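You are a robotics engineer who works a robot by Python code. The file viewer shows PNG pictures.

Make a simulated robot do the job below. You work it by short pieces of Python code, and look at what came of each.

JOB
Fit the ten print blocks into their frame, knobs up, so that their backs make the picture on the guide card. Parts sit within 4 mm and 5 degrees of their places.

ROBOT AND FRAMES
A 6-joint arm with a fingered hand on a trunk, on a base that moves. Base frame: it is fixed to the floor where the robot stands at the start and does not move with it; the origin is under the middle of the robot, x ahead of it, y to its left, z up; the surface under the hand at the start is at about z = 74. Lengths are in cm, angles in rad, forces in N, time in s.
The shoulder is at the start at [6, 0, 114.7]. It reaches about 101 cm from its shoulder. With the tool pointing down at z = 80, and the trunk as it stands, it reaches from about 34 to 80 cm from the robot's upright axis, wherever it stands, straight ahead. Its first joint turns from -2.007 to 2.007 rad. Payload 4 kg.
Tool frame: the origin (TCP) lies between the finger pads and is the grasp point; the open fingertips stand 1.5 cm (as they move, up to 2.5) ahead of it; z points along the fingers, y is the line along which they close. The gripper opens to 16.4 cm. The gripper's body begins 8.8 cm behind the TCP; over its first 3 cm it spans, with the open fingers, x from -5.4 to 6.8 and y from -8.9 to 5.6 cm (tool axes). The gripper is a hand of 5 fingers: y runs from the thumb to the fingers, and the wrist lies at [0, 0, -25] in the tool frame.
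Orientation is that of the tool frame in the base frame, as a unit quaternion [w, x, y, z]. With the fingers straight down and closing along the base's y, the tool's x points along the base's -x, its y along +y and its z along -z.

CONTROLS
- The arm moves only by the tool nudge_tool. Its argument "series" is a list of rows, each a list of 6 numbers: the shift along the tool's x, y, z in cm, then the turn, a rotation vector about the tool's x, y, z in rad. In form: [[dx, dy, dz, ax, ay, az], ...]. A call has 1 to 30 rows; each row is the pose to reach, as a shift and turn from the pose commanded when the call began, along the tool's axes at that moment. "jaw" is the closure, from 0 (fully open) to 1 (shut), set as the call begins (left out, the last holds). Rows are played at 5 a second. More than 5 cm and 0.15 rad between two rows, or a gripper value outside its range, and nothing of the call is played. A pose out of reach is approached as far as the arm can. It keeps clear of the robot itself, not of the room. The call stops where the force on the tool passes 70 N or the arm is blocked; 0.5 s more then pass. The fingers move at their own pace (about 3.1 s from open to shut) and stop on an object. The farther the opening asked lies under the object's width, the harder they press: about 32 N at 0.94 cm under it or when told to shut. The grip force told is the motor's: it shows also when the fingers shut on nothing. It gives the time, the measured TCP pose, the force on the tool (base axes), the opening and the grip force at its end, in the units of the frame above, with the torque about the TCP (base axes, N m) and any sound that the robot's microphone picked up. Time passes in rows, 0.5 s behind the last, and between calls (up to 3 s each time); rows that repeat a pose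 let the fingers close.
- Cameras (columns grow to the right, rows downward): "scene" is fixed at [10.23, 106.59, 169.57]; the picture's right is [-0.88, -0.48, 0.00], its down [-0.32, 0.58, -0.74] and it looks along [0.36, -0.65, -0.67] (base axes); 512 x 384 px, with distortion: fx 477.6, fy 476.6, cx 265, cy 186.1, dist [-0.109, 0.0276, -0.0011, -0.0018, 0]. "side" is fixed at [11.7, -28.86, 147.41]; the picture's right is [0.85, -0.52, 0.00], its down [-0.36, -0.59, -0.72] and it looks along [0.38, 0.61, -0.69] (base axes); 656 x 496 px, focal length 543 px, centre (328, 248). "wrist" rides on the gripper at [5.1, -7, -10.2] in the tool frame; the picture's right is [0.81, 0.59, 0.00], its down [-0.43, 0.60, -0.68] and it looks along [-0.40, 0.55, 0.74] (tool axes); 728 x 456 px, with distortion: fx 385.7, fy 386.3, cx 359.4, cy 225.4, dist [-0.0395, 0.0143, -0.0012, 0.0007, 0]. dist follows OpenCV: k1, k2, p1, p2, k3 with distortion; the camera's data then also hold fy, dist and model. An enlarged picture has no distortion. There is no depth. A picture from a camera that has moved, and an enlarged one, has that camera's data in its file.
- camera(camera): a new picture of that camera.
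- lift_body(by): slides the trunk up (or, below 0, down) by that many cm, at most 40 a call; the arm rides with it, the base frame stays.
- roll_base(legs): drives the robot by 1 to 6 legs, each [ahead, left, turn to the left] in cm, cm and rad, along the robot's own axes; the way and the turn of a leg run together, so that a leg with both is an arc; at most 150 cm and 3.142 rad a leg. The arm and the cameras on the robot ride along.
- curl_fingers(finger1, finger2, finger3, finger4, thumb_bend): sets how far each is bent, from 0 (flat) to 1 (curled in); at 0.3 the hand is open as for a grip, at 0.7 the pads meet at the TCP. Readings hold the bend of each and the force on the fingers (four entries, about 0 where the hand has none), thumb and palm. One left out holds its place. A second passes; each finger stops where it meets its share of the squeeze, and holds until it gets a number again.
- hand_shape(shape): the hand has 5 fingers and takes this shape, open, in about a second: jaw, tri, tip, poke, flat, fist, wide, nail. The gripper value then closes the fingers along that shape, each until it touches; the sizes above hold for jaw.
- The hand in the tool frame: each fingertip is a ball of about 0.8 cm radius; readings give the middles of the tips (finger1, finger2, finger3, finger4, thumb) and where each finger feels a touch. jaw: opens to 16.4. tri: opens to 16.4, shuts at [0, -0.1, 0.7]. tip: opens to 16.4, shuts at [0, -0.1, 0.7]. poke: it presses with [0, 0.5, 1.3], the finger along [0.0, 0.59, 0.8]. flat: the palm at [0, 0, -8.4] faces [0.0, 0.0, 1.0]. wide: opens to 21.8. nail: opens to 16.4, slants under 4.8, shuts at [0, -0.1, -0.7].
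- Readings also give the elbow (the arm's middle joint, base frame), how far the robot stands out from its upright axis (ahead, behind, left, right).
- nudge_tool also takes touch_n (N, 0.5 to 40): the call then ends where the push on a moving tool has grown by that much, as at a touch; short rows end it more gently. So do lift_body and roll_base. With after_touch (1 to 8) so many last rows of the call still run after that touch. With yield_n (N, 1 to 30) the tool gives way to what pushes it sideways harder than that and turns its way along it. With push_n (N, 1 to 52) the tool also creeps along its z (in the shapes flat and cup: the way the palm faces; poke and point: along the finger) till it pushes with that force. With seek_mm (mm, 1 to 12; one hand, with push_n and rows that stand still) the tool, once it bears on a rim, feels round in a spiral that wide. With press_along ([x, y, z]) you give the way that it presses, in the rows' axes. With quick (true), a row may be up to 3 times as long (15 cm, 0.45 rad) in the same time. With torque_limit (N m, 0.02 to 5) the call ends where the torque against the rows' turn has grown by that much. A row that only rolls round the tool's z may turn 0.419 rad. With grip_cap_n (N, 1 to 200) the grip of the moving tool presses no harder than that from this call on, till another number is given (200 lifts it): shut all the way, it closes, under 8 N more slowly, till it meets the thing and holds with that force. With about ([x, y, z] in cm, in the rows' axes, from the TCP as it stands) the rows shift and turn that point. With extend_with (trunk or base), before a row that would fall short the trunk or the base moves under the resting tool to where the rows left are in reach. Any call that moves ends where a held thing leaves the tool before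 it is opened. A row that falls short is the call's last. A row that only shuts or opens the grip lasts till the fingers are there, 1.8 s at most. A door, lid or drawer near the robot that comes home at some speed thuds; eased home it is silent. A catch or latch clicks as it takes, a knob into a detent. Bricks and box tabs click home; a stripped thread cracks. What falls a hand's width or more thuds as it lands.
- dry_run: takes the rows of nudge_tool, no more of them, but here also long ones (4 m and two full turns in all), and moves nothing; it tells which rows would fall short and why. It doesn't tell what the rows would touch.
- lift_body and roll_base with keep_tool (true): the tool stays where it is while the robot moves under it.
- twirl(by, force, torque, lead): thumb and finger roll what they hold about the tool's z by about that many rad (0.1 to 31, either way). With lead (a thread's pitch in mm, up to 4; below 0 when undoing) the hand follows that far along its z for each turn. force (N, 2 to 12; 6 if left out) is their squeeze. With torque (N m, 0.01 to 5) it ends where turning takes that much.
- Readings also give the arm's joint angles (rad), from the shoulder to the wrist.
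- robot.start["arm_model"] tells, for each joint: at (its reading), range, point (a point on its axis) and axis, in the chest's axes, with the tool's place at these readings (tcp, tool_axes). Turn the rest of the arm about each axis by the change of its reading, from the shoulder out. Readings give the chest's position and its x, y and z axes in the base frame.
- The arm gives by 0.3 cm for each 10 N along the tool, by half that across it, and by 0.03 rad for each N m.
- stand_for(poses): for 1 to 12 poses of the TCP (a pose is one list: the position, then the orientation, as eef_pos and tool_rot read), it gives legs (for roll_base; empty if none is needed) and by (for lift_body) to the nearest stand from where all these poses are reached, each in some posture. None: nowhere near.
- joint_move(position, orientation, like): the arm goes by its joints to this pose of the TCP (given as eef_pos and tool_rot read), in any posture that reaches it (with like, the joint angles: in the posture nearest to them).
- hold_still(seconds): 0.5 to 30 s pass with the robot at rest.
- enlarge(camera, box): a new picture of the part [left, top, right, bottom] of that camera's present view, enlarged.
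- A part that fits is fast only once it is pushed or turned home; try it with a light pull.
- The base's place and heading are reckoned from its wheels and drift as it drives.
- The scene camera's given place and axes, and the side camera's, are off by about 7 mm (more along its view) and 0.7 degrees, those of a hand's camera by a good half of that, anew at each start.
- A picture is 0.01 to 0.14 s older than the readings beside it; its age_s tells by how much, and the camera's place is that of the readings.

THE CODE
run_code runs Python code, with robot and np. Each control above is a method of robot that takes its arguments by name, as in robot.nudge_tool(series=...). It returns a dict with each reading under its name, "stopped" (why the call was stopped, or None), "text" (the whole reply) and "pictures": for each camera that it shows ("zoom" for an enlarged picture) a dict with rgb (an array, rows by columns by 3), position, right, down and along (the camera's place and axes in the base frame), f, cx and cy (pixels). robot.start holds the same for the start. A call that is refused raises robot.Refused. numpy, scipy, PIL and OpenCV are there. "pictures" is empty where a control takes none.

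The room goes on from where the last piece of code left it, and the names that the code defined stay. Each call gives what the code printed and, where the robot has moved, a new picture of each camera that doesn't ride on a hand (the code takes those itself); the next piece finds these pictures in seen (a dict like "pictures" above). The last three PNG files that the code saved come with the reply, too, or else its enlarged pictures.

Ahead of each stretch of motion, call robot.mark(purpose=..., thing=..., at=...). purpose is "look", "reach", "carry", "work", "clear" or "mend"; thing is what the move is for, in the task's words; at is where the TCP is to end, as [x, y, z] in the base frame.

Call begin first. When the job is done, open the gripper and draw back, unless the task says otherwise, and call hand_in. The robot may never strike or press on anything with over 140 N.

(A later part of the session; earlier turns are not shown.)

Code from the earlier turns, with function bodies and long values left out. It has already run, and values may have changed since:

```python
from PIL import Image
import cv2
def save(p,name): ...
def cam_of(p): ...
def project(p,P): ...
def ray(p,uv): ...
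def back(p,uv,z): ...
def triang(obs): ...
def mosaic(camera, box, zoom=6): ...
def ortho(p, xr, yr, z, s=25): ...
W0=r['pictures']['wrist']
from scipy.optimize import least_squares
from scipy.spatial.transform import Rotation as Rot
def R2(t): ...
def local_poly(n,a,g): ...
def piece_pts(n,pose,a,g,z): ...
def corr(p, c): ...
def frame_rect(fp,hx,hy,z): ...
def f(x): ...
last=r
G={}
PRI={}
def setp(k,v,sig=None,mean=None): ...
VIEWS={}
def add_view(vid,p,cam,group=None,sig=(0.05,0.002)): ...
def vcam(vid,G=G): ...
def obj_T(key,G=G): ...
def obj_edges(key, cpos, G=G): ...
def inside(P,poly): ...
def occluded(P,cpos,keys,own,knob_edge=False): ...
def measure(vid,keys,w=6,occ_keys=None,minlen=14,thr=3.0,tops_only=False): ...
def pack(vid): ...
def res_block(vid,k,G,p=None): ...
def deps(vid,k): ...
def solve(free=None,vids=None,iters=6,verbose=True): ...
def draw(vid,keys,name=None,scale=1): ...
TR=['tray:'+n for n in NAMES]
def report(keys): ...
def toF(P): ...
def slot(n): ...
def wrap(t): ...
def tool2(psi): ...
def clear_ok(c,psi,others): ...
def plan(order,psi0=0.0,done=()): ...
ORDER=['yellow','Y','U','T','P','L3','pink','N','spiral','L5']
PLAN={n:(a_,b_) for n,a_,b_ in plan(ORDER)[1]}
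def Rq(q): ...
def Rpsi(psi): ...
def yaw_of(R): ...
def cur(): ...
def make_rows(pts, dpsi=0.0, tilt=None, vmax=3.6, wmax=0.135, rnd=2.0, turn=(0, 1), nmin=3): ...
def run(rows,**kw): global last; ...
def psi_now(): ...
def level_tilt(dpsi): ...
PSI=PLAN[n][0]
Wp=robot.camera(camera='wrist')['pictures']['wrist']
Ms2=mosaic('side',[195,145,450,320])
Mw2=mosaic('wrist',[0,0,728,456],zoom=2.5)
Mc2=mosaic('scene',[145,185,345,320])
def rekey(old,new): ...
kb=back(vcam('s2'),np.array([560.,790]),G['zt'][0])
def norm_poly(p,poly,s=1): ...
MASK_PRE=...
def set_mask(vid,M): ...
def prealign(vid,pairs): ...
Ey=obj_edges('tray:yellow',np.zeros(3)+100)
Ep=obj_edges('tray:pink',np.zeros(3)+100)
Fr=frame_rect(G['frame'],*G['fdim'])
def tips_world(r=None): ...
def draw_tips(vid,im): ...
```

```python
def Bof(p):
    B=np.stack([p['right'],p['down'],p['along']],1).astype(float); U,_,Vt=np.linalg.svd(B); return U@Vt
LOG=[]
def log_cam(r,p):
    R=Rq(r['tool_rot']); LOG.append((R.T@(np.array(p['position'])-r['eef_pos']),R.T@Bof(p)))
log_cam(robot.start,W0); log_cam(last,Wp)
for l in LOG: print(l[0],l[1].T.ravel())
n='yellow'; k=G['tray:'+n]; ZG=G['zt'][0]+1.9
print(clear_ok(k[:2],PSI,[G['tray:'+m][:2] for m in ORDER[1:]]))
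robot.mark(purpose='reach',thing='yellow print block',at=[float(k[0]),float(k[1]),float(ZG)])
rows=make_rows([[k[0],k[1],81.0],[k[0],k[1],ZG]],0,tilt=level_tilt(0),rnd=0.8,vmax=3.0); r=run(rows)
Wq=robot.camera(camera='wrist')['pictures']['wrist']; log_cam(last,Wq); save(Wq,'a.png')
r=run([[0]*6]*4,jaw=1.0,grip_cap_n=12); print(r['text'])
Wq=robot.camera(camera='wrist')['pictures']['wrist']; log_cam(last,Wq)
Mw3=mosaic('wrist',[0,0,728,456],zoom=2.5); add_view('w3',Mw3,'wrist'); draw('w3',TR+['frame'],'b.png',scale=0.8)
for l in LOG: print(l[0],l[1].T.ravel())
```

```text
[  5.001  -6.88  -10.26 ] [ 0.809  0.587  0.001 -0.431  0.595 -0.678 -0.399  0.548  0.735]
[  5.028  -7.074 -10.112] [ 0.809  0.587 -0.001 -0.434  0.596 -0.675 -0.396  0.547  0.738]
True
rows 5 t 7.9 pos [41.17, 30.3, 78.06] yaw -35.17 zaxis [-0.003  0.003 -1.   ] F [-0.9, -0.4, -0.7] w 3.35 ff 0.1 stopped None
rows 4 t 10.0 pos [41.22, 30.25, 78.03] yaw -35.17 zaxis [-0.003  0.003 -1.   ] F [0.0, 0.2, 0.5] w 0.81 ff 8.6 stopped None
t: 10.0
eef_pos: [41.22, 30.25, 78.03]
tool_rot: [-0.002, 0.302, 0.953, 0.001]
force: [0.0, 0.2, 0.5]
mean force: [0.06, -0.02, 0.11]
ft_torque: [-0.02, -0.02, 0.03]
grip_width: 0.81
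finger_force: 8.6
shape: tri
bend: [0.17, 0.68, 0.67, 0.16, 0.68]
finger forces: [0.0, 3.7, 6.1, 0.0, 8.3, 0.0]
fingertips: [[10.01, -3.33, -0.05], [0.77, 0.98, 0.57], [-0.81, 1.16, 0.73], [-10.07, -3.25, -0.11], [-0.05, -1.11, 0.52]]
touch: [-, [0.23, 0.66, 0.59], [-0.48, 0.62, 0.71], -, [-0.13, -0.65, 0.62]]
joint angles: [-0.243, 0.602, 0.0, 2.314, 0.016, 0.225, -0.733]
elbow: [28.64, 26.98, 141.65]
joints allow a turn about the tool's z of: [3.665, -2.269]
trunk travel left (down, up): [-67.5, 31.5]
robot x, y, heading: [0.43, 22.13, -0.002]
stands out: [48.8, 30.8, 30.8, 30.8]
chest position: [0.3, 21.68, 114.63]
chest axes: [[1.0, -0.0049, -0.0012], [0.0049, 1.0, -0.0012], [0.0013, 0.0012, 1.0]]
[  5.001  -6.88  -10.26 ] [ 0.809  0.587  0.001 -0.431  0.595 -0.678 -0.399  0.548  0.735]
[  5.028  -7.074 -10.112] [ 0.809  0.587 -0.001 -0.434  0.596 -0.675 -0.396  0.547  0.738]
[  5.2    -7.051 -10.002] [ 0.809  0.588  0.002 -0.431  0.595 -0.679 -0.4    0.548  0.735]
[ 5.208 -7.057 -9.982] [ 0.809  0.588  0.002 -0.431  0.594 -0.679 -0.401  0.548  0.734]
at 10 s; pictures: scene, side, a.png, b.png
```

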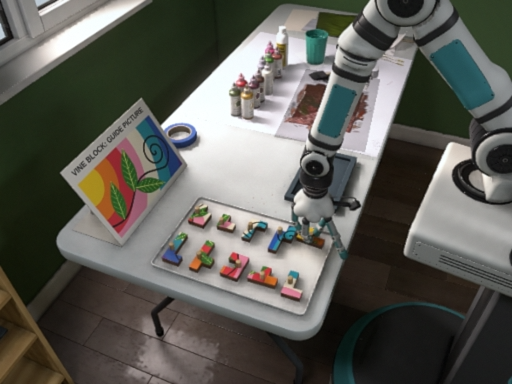

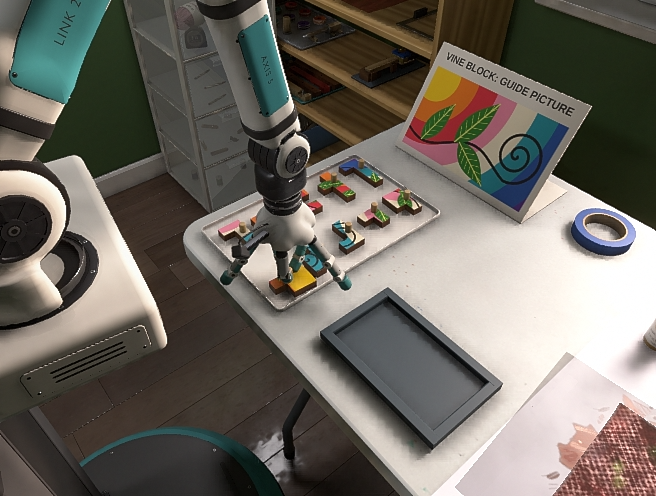

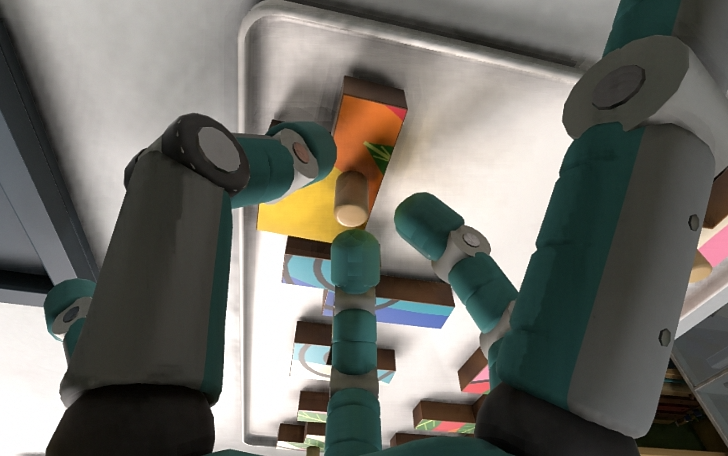

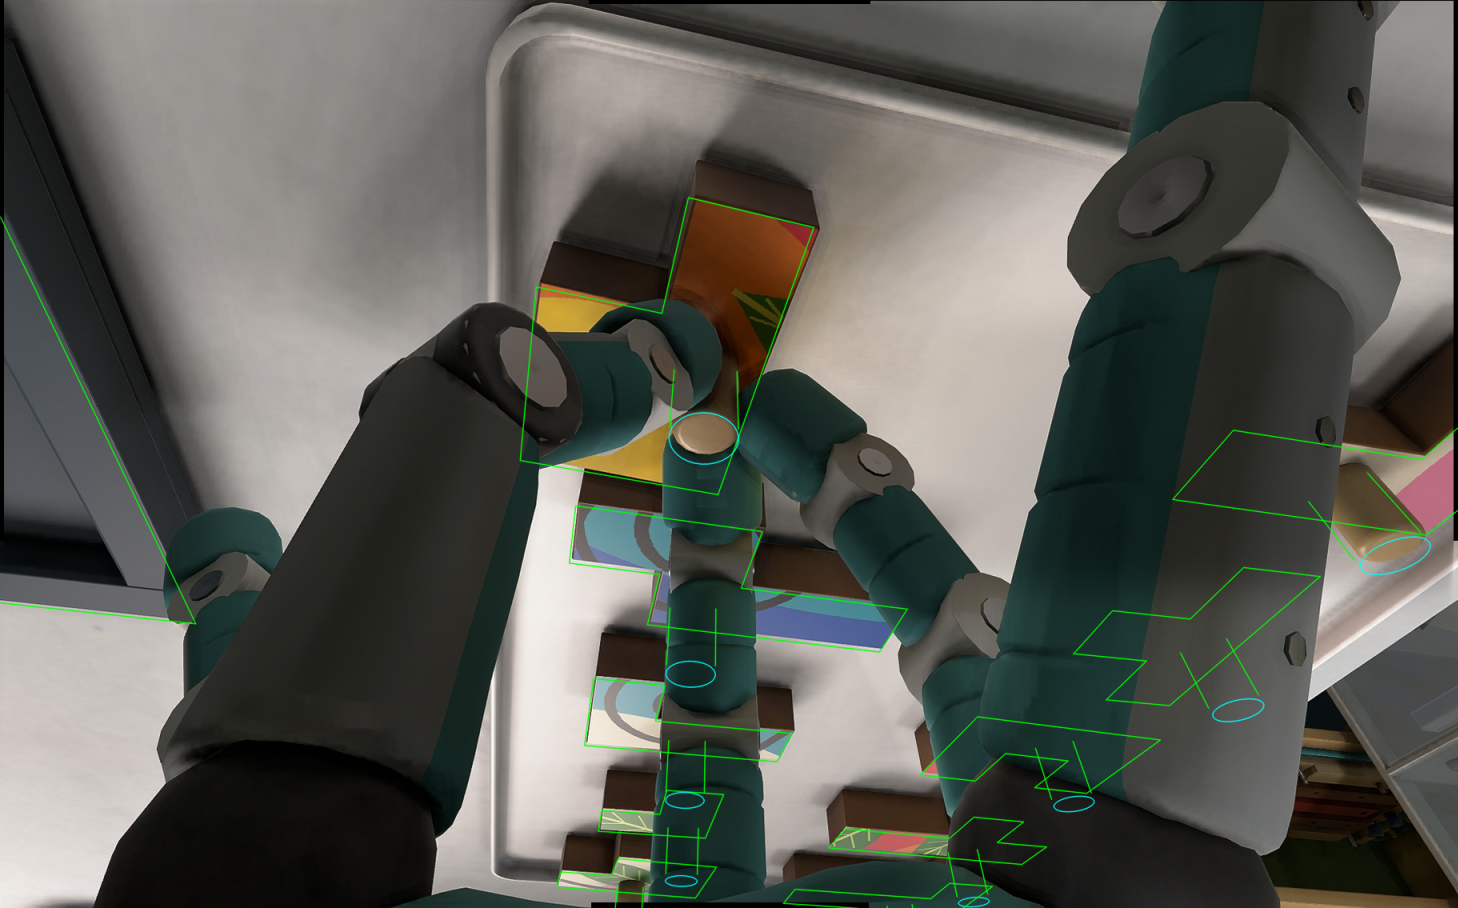

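```python
MASK_HOLD=[norm_poly(Mw3,q,0.8) for q in (
[(92,930),(100,870),(130,810),(168,780),(155,745),(180,700),(180,625),(160,580),(165,530),(205,502),(255,502),(285,540),(290,560),(358,425),(355,395),(395,358),(440,335),(470,300),(510,298),(548,330),(588,326),(610,303),(660,293),(705,303),(728,345),(722,385),(692,414),(668,432),(635,452),(545,472),(542,510),(464,825),(442,840),(442,930)],
[(645,930),(655,740),(665,545),(658,520),(658,420),(675,400),(735,400),(765,470),(768,525),(762,560),(764,700),(770,868),(870,855),(960,870),(960,930)],
[(731,415),(746,370),(790,362),(868,418),(905,443),(922,485),(975,568),(1003,570),(1033,490),(1068,350),(1086,295),(1060,245),(1078,185),(1123,145),(1143,50),(1163,-20),(1394,-20),(1364,205),(1407,275),(1360,360),(1294,840),(1282,930),(945,930),(943,820),(918,715),(893,665),(896,640),(833,550),(796,520),(738,460)])]
set_mask('w3',MASK_HOLD)
k=G['tray:yellow']; setp('held:yellow:0',[k[0],k[1],k[2],G['zt'][0],0,0],[1,1,.2,.5,.05,.05])
keys=['held:yellow:0','frame']+['tray:'+m for m in ORDER[1:]]
measure('w3',keys,w=10); sd=solve(); measure('w3',keys,w=4); sd=solve()
report(['wrist','v:w1','v:w2','v:w3','zt','frame','tray:yellow','held:yellow:0'])
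MOUNT=np.array([5.09,-7.01,-10.2]); 
el=np.arcsin(0.7365); az=np.radians(36)
rr=np.array([np.cos(az),np.sin(az),0]); al=np.array([-np.sin(az)*np.cos(el),np.cos(az)*np.cos(el),np.sin(el)]); BM=np.stack([rr,np.cross(al,rr),al],1)
def tool_from_view(vid):
    v=VIEWS[vid]; p=corr(v['p'],G[v['group']]); R=Bof(p)@BM.T
    return p['position']-R@MOUNT,R
def in_hand(vid,key):
    t,R=tool_from_view(vid); Ro,to=obj_T(key); return R.T@(to-t),R.T@Ro
print(tool_from_view('w3')[0],in_hand('w3','held:yellow:0')[0])
def path_len(pts): 
    Pp=np.vstack([cur()[0]]+[np.array(p,float) for p in pts]); return np.linalg.norm(np.diff(Pp,axis=0),axis=1).sum()
def carry(n,label,theta,dpsi=None,zh=80.4,ztr=83.6,off=(0,0)):
    global PSI
    p0=cur()[0]; s=slot(n)+np.array(off)
    d=wrap(G['frame'][2]-theta); want=PLAN[n][1]-PLAN[n][0]; d+=2*np.pi*np.round((want-d)/(2*np.pi))
    pts=[[p0[0],p0[1],ztr],[s[0],s[1],ztr],[s[0],s[1],zh]]; L=path_len(pts)-1.6
    rows=make_rows(pts,d,tilt=level_tilt(d),rnd=1.3,turn=(4.2/L,1-2.2/L))
    t=robot.dry_run(series=rows)['text'].split('\n')[0]; assert t.startswith('every row'),t
    robot.mark(purpose='carry',thing=label,at=[float(s[0]),float(s[1]),float(ZG+0.2)])
    r=run(rows); PSI=PSI+d; return r
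r=carry('yellow','yellow print block',G['held:yellow:0'][2])
Mw4=mosaic('wrist',[0,0,728,456],zoom=2.5); add_view('w4',Mw4,'wrist'); set_mask('w4',MASK_HOLD)
Ms4=mosaic('side',[310,280,510,455]); add_view('s4',Ms4,'side')
def init_held(key,vid,rel):
    t,R=tool_from_view(vid); to=t+R@rel[0]; Ro=R@rel[1]; th=np.arctan2(Ro[1,0],Ro[0,0]); z=Ro[:,2]
    setp(key,[to[0],to[1],th,to[2],-z[1],z[0]],[1,1,.2,.5,.05,.05])
REL=in_hand('w3','held:yellow:0'); init_held('held:yellow:1','w4',REL)
draw('w4',['held:yellow:1','frame'],'a.png',scale=0.8); draw('s4',['held:yellow:1','frame'],'b.png'); print(r['fingertips'],r['finger forces'])
```

```text
n 1436 med 0.38 >3: 14
n 1436 med 0.39 >3: 11
wrist [ 0.381 -0.071 -0.569 -0.005  0.001 -0.005] [0.128 0.171 0.193 0.001 0.002 0.002]
v:w1 [ 0.036 -0.013  0.005  0.     0.001 -0.001] [0.045 0.041 0.04  0.001 0.001 0.001]
v:w2 [ 0.035 -0.023 -0.006 -0.001 -0.     0.   ] [0.035 0.033 0.033 0.001 0.001 0.001]
v:w3 [-0.041  0.049  0.001 -0.     0.     0.   ] [0.035 0.033 0.033 0.001 0.001 0.001]
zt [76.05] [0.235]
frame [49.004  5.958  0.131] [0.126 0.113 0.002]
tray:yellow [41.252 30.413 -1.483] [0.103 0.115 0.003]
held:yellow:0 [41.323 30.397 -1.502 76.104  0.012  0.01 ] [0.105 0.115 0.003 0.236 0.004 0.002]
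[41.189 30.245 77.879] [-0.023  0.196  1.776]
rows 17 t 13.9 pos [50.41, 13.52, 80.18] yaw 58.51 zaxis [ 0.006 -0.003 -1.   ] F [-0.9, 0.9, 0.5] w 0.77 ff 8.8 stopped None
[[8.89, -2.87, 0.56], [0.62, 0.98, 0.64], [-0.81, 1.16, 0.73], [-8.9, -2.85, 0.65], [0.01, -1.12, 0.65]] [0.1, 3.7, 6.2, 0.1, 8.3, 0.0]
at 14 s; pictures: scene, side, a.png, b.png
```

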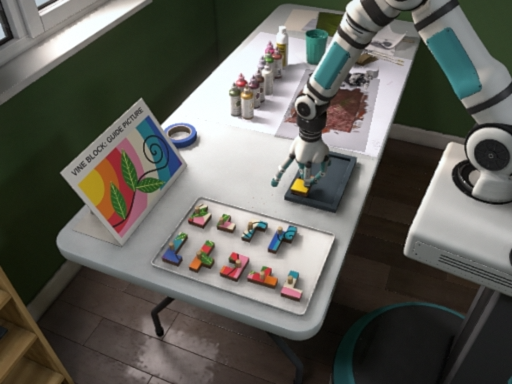

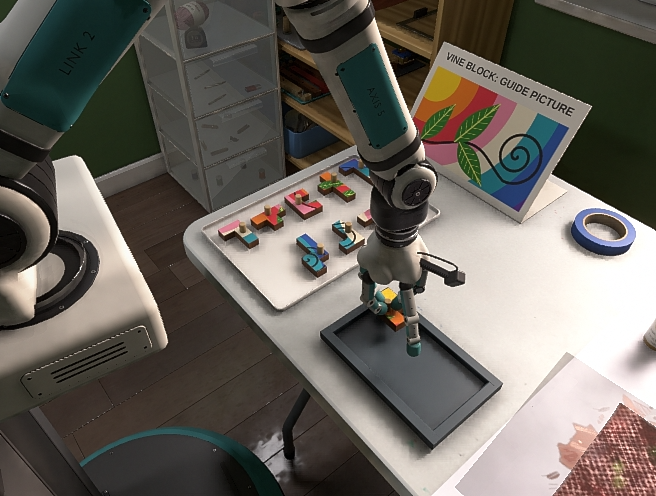

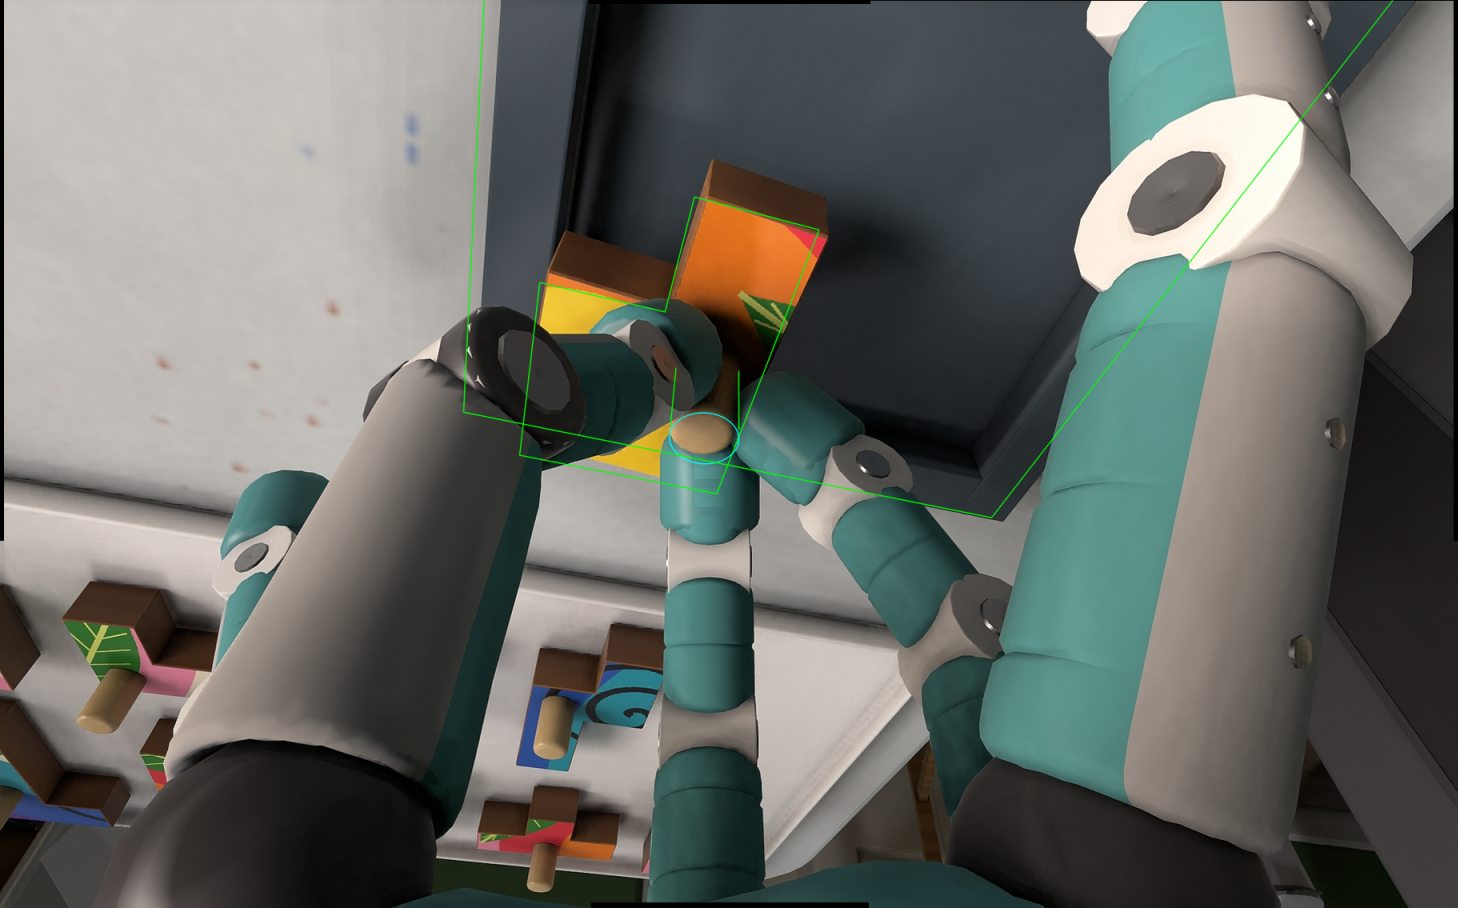

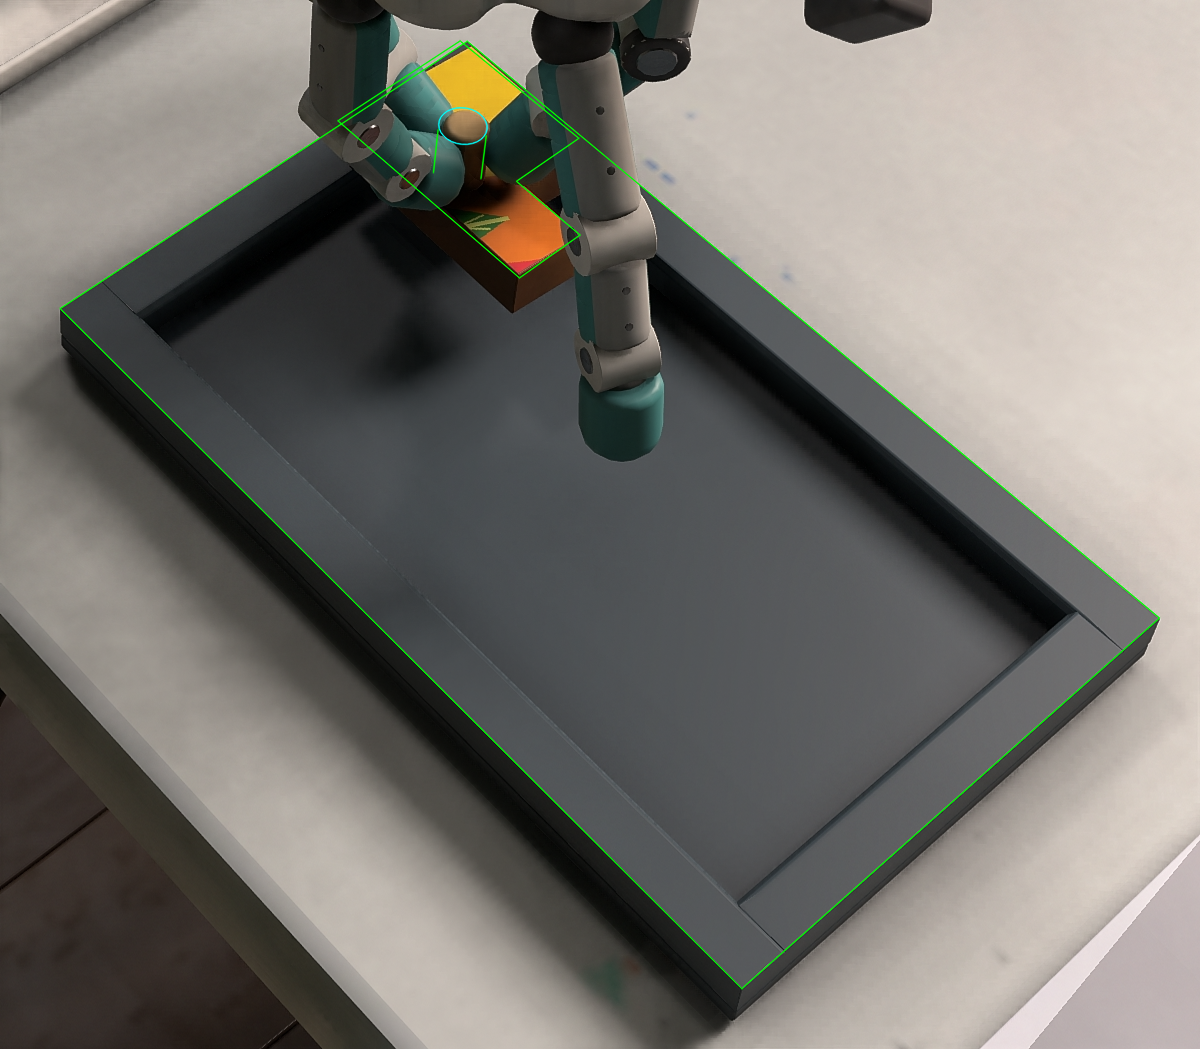

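```python
print(last['bend'])
def hand_polys(p):
    t,R=cur(); tips=np.array(last['fingertips']); caps=[]
    for i,an in enumerate((-18,54,126,198,-90)):
        e=np.array([np.cos(np.radians(an)),np.sin(np.radians(an)),0]); Z=np.array([0,0,1.]); rho=tips[i]@e
        if i in(0,3): ch=[(e*3.9-9.3*Z,1.3),(tips[i]-e*(rho-3.9)*0.3-4.5*Z,1.5),(tips[i]-1.2*Z,1.35),(tips[i],1.15)]
        else: ch=[(e*3.9-9.3*Z,1.3),(e*(4.2+0.6*rho)-4.3*Z,1.55),(tips[i]+e*1.55-1.7*Z,1.3),(tips[i]+e*0.1,1.02)]
        caps+=list(zip(ch[:-1],ch[1:]))
    caps+=[((np.array([0,0,-12.5]),5.6),(np.array([0,0,-18.]),4.3)),((np.array([0,0,-18.]),4.3),(np.array([0,0,-30.]),6)),((np.array([2.5,-3.4,-14]),1.7),(np.array([5.7,-7.9,-11.3]),2.3))]
    out=[]; an=np.linspace(0,2*np.pi,16,endpoint=False); C=np.c_[np.cos(an),np.sin(an)]
    for cp in caps:
        pts=[]
        for c,r_ in cp:
            Pw=t+R@c; pts.append(project(p,Pw)+C*p['f']*r_/((Pw-p['position'])@p['along']))
        out.append(cv2.convexHull(np.vstack(pts).astype(np.float32))[:,0].astype(float))
    return out
def fixed_view(vid,camera,box,zoom=6):
    add_view(vid,mosaic(camera,box,zoom),camera); VIEWS[vid]['masks']=hand_polys(vcam(vid))
def draw_m(vid,keys):
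    im=draw(vid,keys)
    for m in VIEWS[vid]['masks']: cv2.polylines(im,[np.array(m).astype(np.int32)],True,(255,0,0),1)
    return im
VIEWS['s4']['masks']=hand_polys(vcam('s4'))
fixed_view('c4','scene',[275,140,365,220])
MASK_HOLD.append(norm_poly(Mw4,[(210,670),(210,560),(228,490),(255,465),(305,463),(335,480),(300,600)],0.8))
MASK_HOLD.append(norm_poly(Mw4,[(1082,-20),(1082,30),(1105,60),(1108,170),(1200,170),(1420,320),(1420,250),(1358,160),(1340,-20)],0.8))
set_mask('w4',MASK_HOLD)
hk_='held:yellow:1'; rest=['tray:'+m for m in ORDER[1:]]
measure('w4',['frame']+rest,w=22,occ_keys=[hk_,'frame']+rest); sd=solve(free=['v:w4','wrist']+[hk_],vids=['w4'])
for w_ in (20,8,4):
    measure('w4',[hk_,'frame']+rest,w=w_); measure('s4',[hk_],w=min(w_,8)); measure('c4',[hk_],w=min(w_,6)); sd=solve()
report(['wrist','v:w1','v:w2','v:w3','v:w4','zt','frame','fdim',hk_])
print('slot',slot('yellow'),'err',G[hk_][:2]-slot('yellow'),np.degrees(wrap(G[hk_][2]-G['frame'][2])),'tilt',np.degrees(G[hk_][4:]),'in hand',in_hand('w4',hk_)[0])
draw('w4',[hk_,'frame']+rest,'a.png',scale=0.8); Image.fromarray(draw_m('s4',[hk_,'frame'])[:520,250:950]).resize((1400,1040)).save('b.png'); Image.fromarray(draw_m('c4',[hk_,'frame'])).resize((1080,960)).save('c.png')
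```

```text
[0.27, 0.69, 0.67, 0.27, 0.68]
n 118 med 0.64 >3: 7
n 1604 med 0.41 >3: 22
n 1610 med 0.41 >3: 20
n 1608 med 0.41 >3: 15
wrist [ 0.216 -0.152 -0.717 -0.004  0.002 -0.005] [0.061 0.146 0.161 0.001 0.002 0.002]
v:w1 [ 0.097 -0.031 -0.028 -0.     0.001 -0.001] [0.032 0.035 0.032 0.001 0.001 0.001]
v:w2 [ 0.017  0.008 -0.017 -0.002 -0.001  0.   ] [0.034 0.031 0.031 0.001 0.001 0.001]
v:w3 [-0.056  0.082 -0.007 -0.001 -0.     0.   ] [0.034 0.031 0.03  0.001 0.001 0.001]
v:w4 [-0.039 -0.048  0.055  0.002  0.001 -0.   ] [0.047 0.039 0.038 0.001 0.001 0.001]
zt [76.129] [0.213]
frame [48.951  5.753  0.132] [0.061 0.049 0.002]
fdim [ 7.626 12.428 76.001] [0.01  0.014 0.213]
held:yellow:1 [50.46  13.647  0.088 78.31  -0.04   0.028] [0.05  0.045 0.003 0.213 0.002 0.003]
slot [50.384 13.206] err [0.075 0.44 ] -2.5025175669979416 tilt [-2.303  1.596] in hand [-0.019  0.019  1.827]
at 14 s; pictures: a.png, b.png, c.png
```

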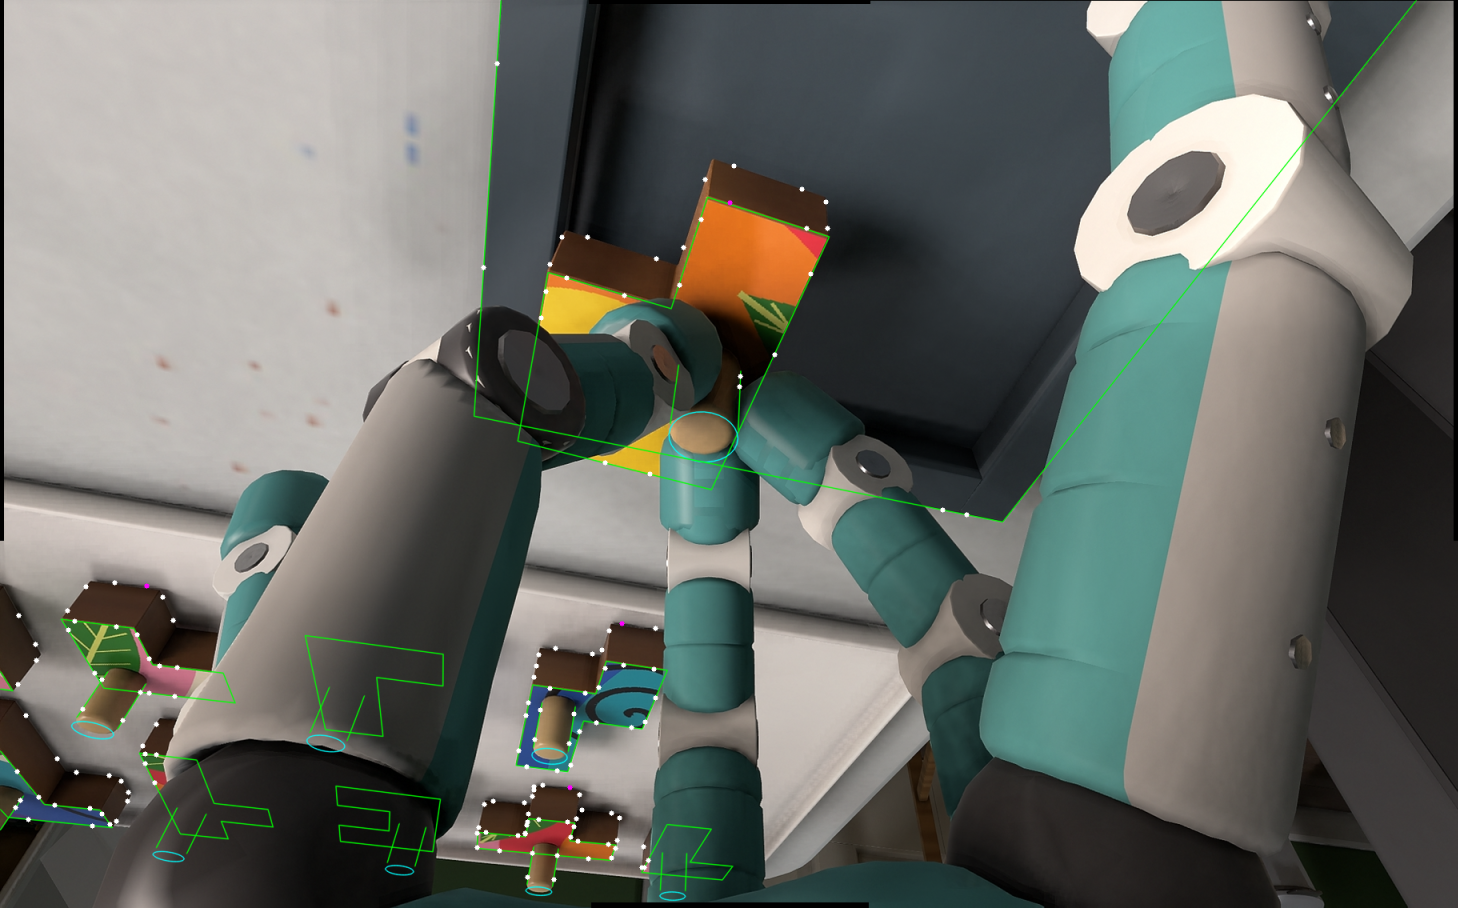

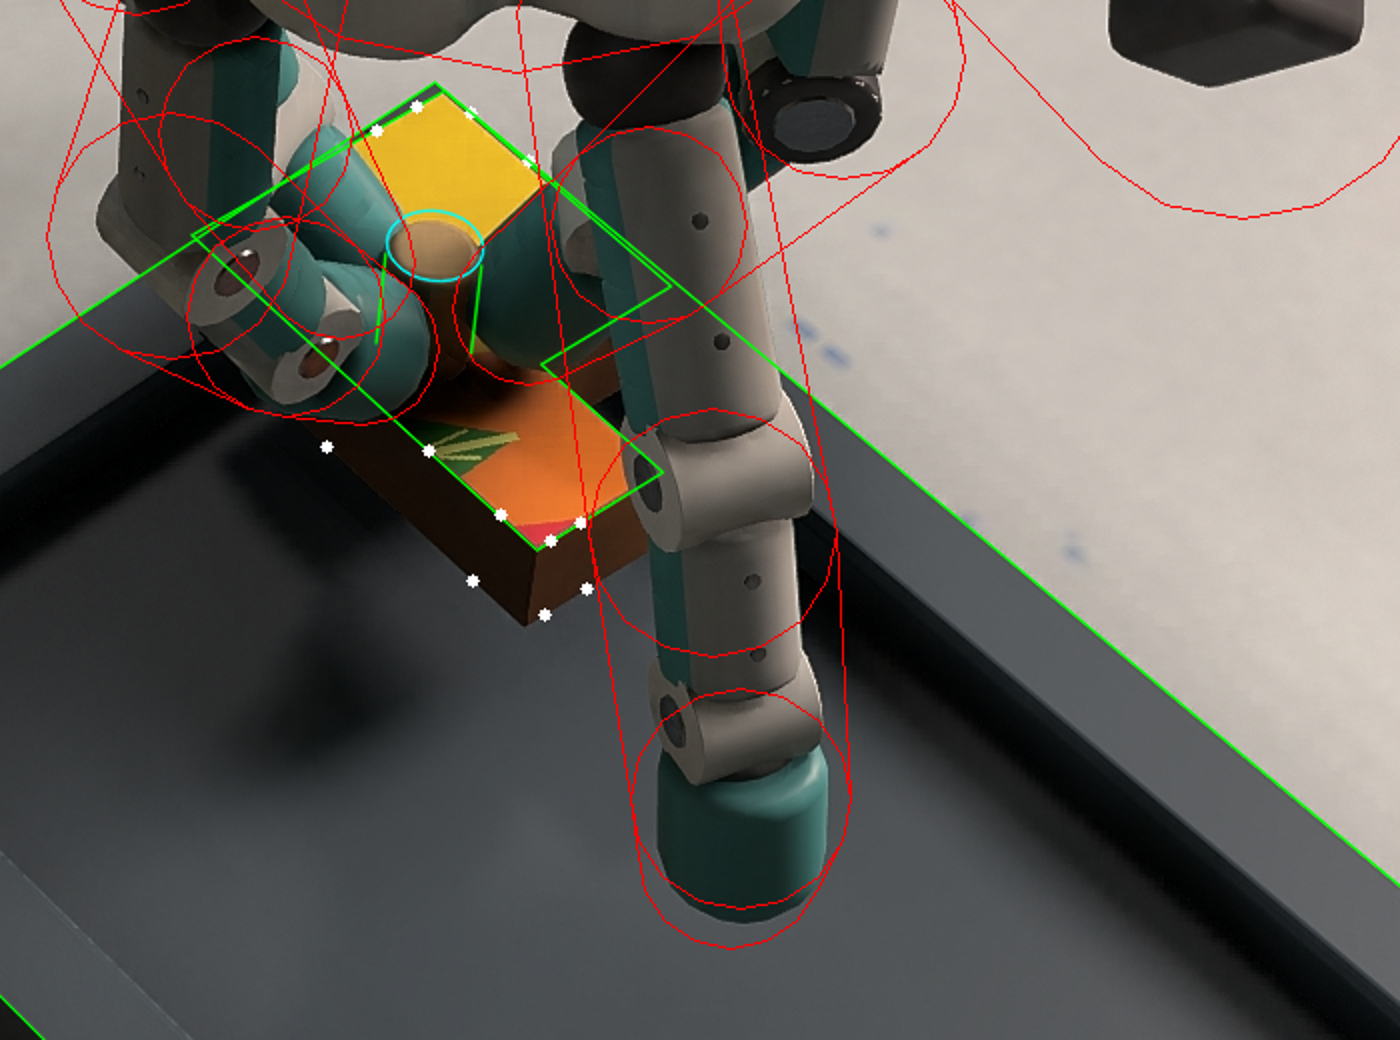

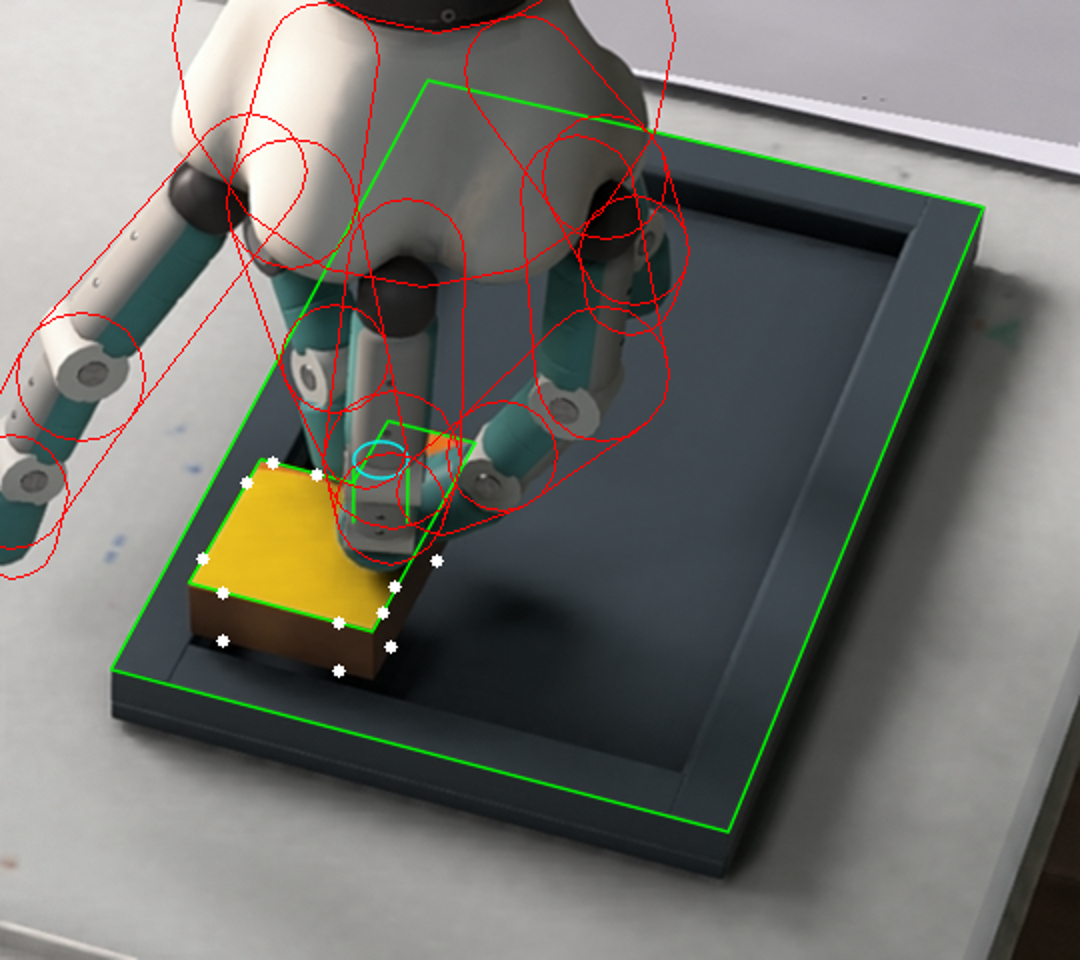

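```python
def place_rows(vid,key,target,ztop_end,z_clear,step=0.45,slow_from=0.45):
    # rows that level the held block over its place, then lower it straight
    t,R=tool_from_view(vid); Ro,to=obj_T(key)
    Rt=Rot.from_rotvec([0,0,target[2]]).as_matrix(); rv=Rot.from_matrix(Rt@Ro.T).as_rotvec()
    z1=min(to[2],z_clear); seq=[]
    err=np.linalg.norm(to[:2]-target[:2])+4*np.linalg.norm(rv); m=int(np.clip(np.ceil(err/0.3),1,4))
    for i in range(1,m+1): seq.append((i/m,to[2]+(z1+0.15-to[2])*i/m))
    z=z1; seq.append((1,z))
    while z>ztop_end+1e-6:
        z=max(ztop_end,z-(step if z-step>ztop_end+slow_from-0.1 else 0.15)); seq.append((1,z))
    rows=[]
    for u,z in seq:
        Rw=Rot.from_rotvec(rv*u).as_matrix(); pk=np.r_[to[:2]+(np.array(target[:2])-to[:2])*u,z]
        rows.append([float(x) for x in np.r_[R.T@(pk+Rw@(t-to)-t),R.T@(rv*u)]])
    return rows
rows=place_rows('w4',hk_,np.r_[slot('yellow'),G['frame'][2]],75.95,77.95,slow_from=0.7); print(np.array(rows))
robot.mark(purpose='carry',thing='yellow print block',at=[float(x) for x in np.r_[slot('yellow'),78.1]])
r=run(rows,touch_n=3); print(r['text'])
REL=in_hand('w4',hk_)
def wrist_view(vid,M,zoom=2.5):
    add_view(vid,mosaic('wrist',[0,0,728,456],zoom=zoom),'wrist'); set_mask(vid,M)
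wrist_view('w5',MASK_HOLD); fixed_view('s5','side',[310,280,510,455]); fixed_view('c5','scene',[275,140,365,220])
hk_='held:yellow:2'; init_held(hk_,'w5',REL)
for w_ in (12,6,4):
    measure('w5',[hk_,'frame']+rest,w=w_); measure('s5',[hk_],w=min(w_,6),occ_keys=[hk_,'frame']); measure('c5',[hk_],w=min(w_,5),occ_keys=[hk_,'frame']); sd=solve(free=[hk_,'v:w5'],vids=['w5','s5','c5'])
print(G[hk_],'err',G[hk_][:2]-slot('yellow'),np.degrees(wrap(G[hk_][2]-G['frame'][2])),'tilt',np.degrees(G[hk_][4:]),'in hand',in_hand('w5',hk_)[0],G['v:w5'])
draw('w5',[hk_,'frame']+rest,'a.png',scale=0.8); Image.fromarray(draw('s5',[hk_,'frame'])[:520,250:950]).resize((1400,1040)).save('b.png'); Image.fromarray(draw('c5',[hk_,'frame'])).resize((1080,960)).save('c.png')
```

```text
[[ 0.168 -0.054  0.071  0.001 -0.016 -0.015]
 [ 0.336 -0.109  0.142  0.001 -0.033 -0.029]
 [ 0.504 -0.164  0.213  0.002 -0.049 -0.044]
 [ 0.504 -0.164  0.363  0.002 -0.049 -0.044]
 [ 0.504 -0.162  0.813  0.002 -0.049 -0.044]
 [ 0.504 -0.161  1.263  0.002 -0.049 -0.044]
 [ 0.505 -0.16   1.713  0.002 -0.049 -0.044]
 [ 0.505 -0.159  1.863  0.002 -0.049 -0.044]
 [ 0.505 -0.159  2.013  0.002 -0.049 -0.044]
 [ 0.505 -0.158  2.163  0.002 -0.049 -0.044]
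 [ 0.505 -0.158  2.313  0.002 -0.049 -0.044]
 [ 0.505 -0.157  2.363  0.002 -0.049 -0.044]]
rows 12 t 16.6 pos [50.38, 13.11, 78.36] yaw 60.73 zaxis [ 0.032  0.04  -0.999] F [-0.5, 0.0, 0.6] w 0.81 ff 10.8 stopped stopped in row 11: the force on the tool changed by as much as was asked; the commanded pose now lies on the row's line, as far along as the tool got
t: 16.6
eef_pos: [50.38, 13.11, 78.36]
tool_rot: [0.024, -0.505, 0.862, 0.009]
force: [-0.5, 0.0, 0.6]
ft_torque: [0.01, 0.03, -0.01]
grip_width: 0.81
finger_force: 10.8
shape: tri
bend: [0.27, 0.69, 0.67, 0.27, 0.68]
finger forces: [0.0, 4.5, 8.5, 0.1, 10.9, 0.1]
fingertips: [[8.89, -2.87, 0.56], [0.72, 1.02, 0.59], [-0.81, 1.16, 0.73], [-8.9, -2.85, 0.65], [0.0, -1.08, 0.61]]
touch: [-, [0.25, 0.63, 0.59], [-0.48, 0.56, 0.74], -, [-0.09, -0.61, 0.73]]
joint angles: [0.213, 0.691, 0.0, 2.063, 0.131, 0.363, -2.971]
elbow: [30.94, 16.3, 139.36]
joints allow a turn about the tool's z of: [5.934, 0.0]
trunk travel left (down, up): [-67.5, 31.5]
robot x, y, heading: [0.43, 22.13, -0.002]
stands out: [58.5, 30.8, 30.8, 30.8]
chest position: [0.23, 21.73, 114.66]
chest axes: [[1.0, -0.0049, -0.0015], [0.0049, 1.0, -0.0004], [0.0015, 0.0004, 1.0]]
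stopped in row 11: the force on the tool changed by as much as was asked; the commanded pose now lies on the row's line, as far along as the tool got
n 158 med 0.71 >3: 16
n 166 med 0.68 >3: 16
n 166 med 0.69 >3: 14
[50.379 13.19   0.144 76.528  0.001 -0.01 ] err [-0.005 -0.016] 0.6805163571142959 tilt [ 0.04  -0.569] in hand [-0.001  0.002  1.755] [ 0.037  0.135  0.131 -0.003  0.    -0.002]
at 17 s; pictures: scene, side, a.png, b.png, c.png
```

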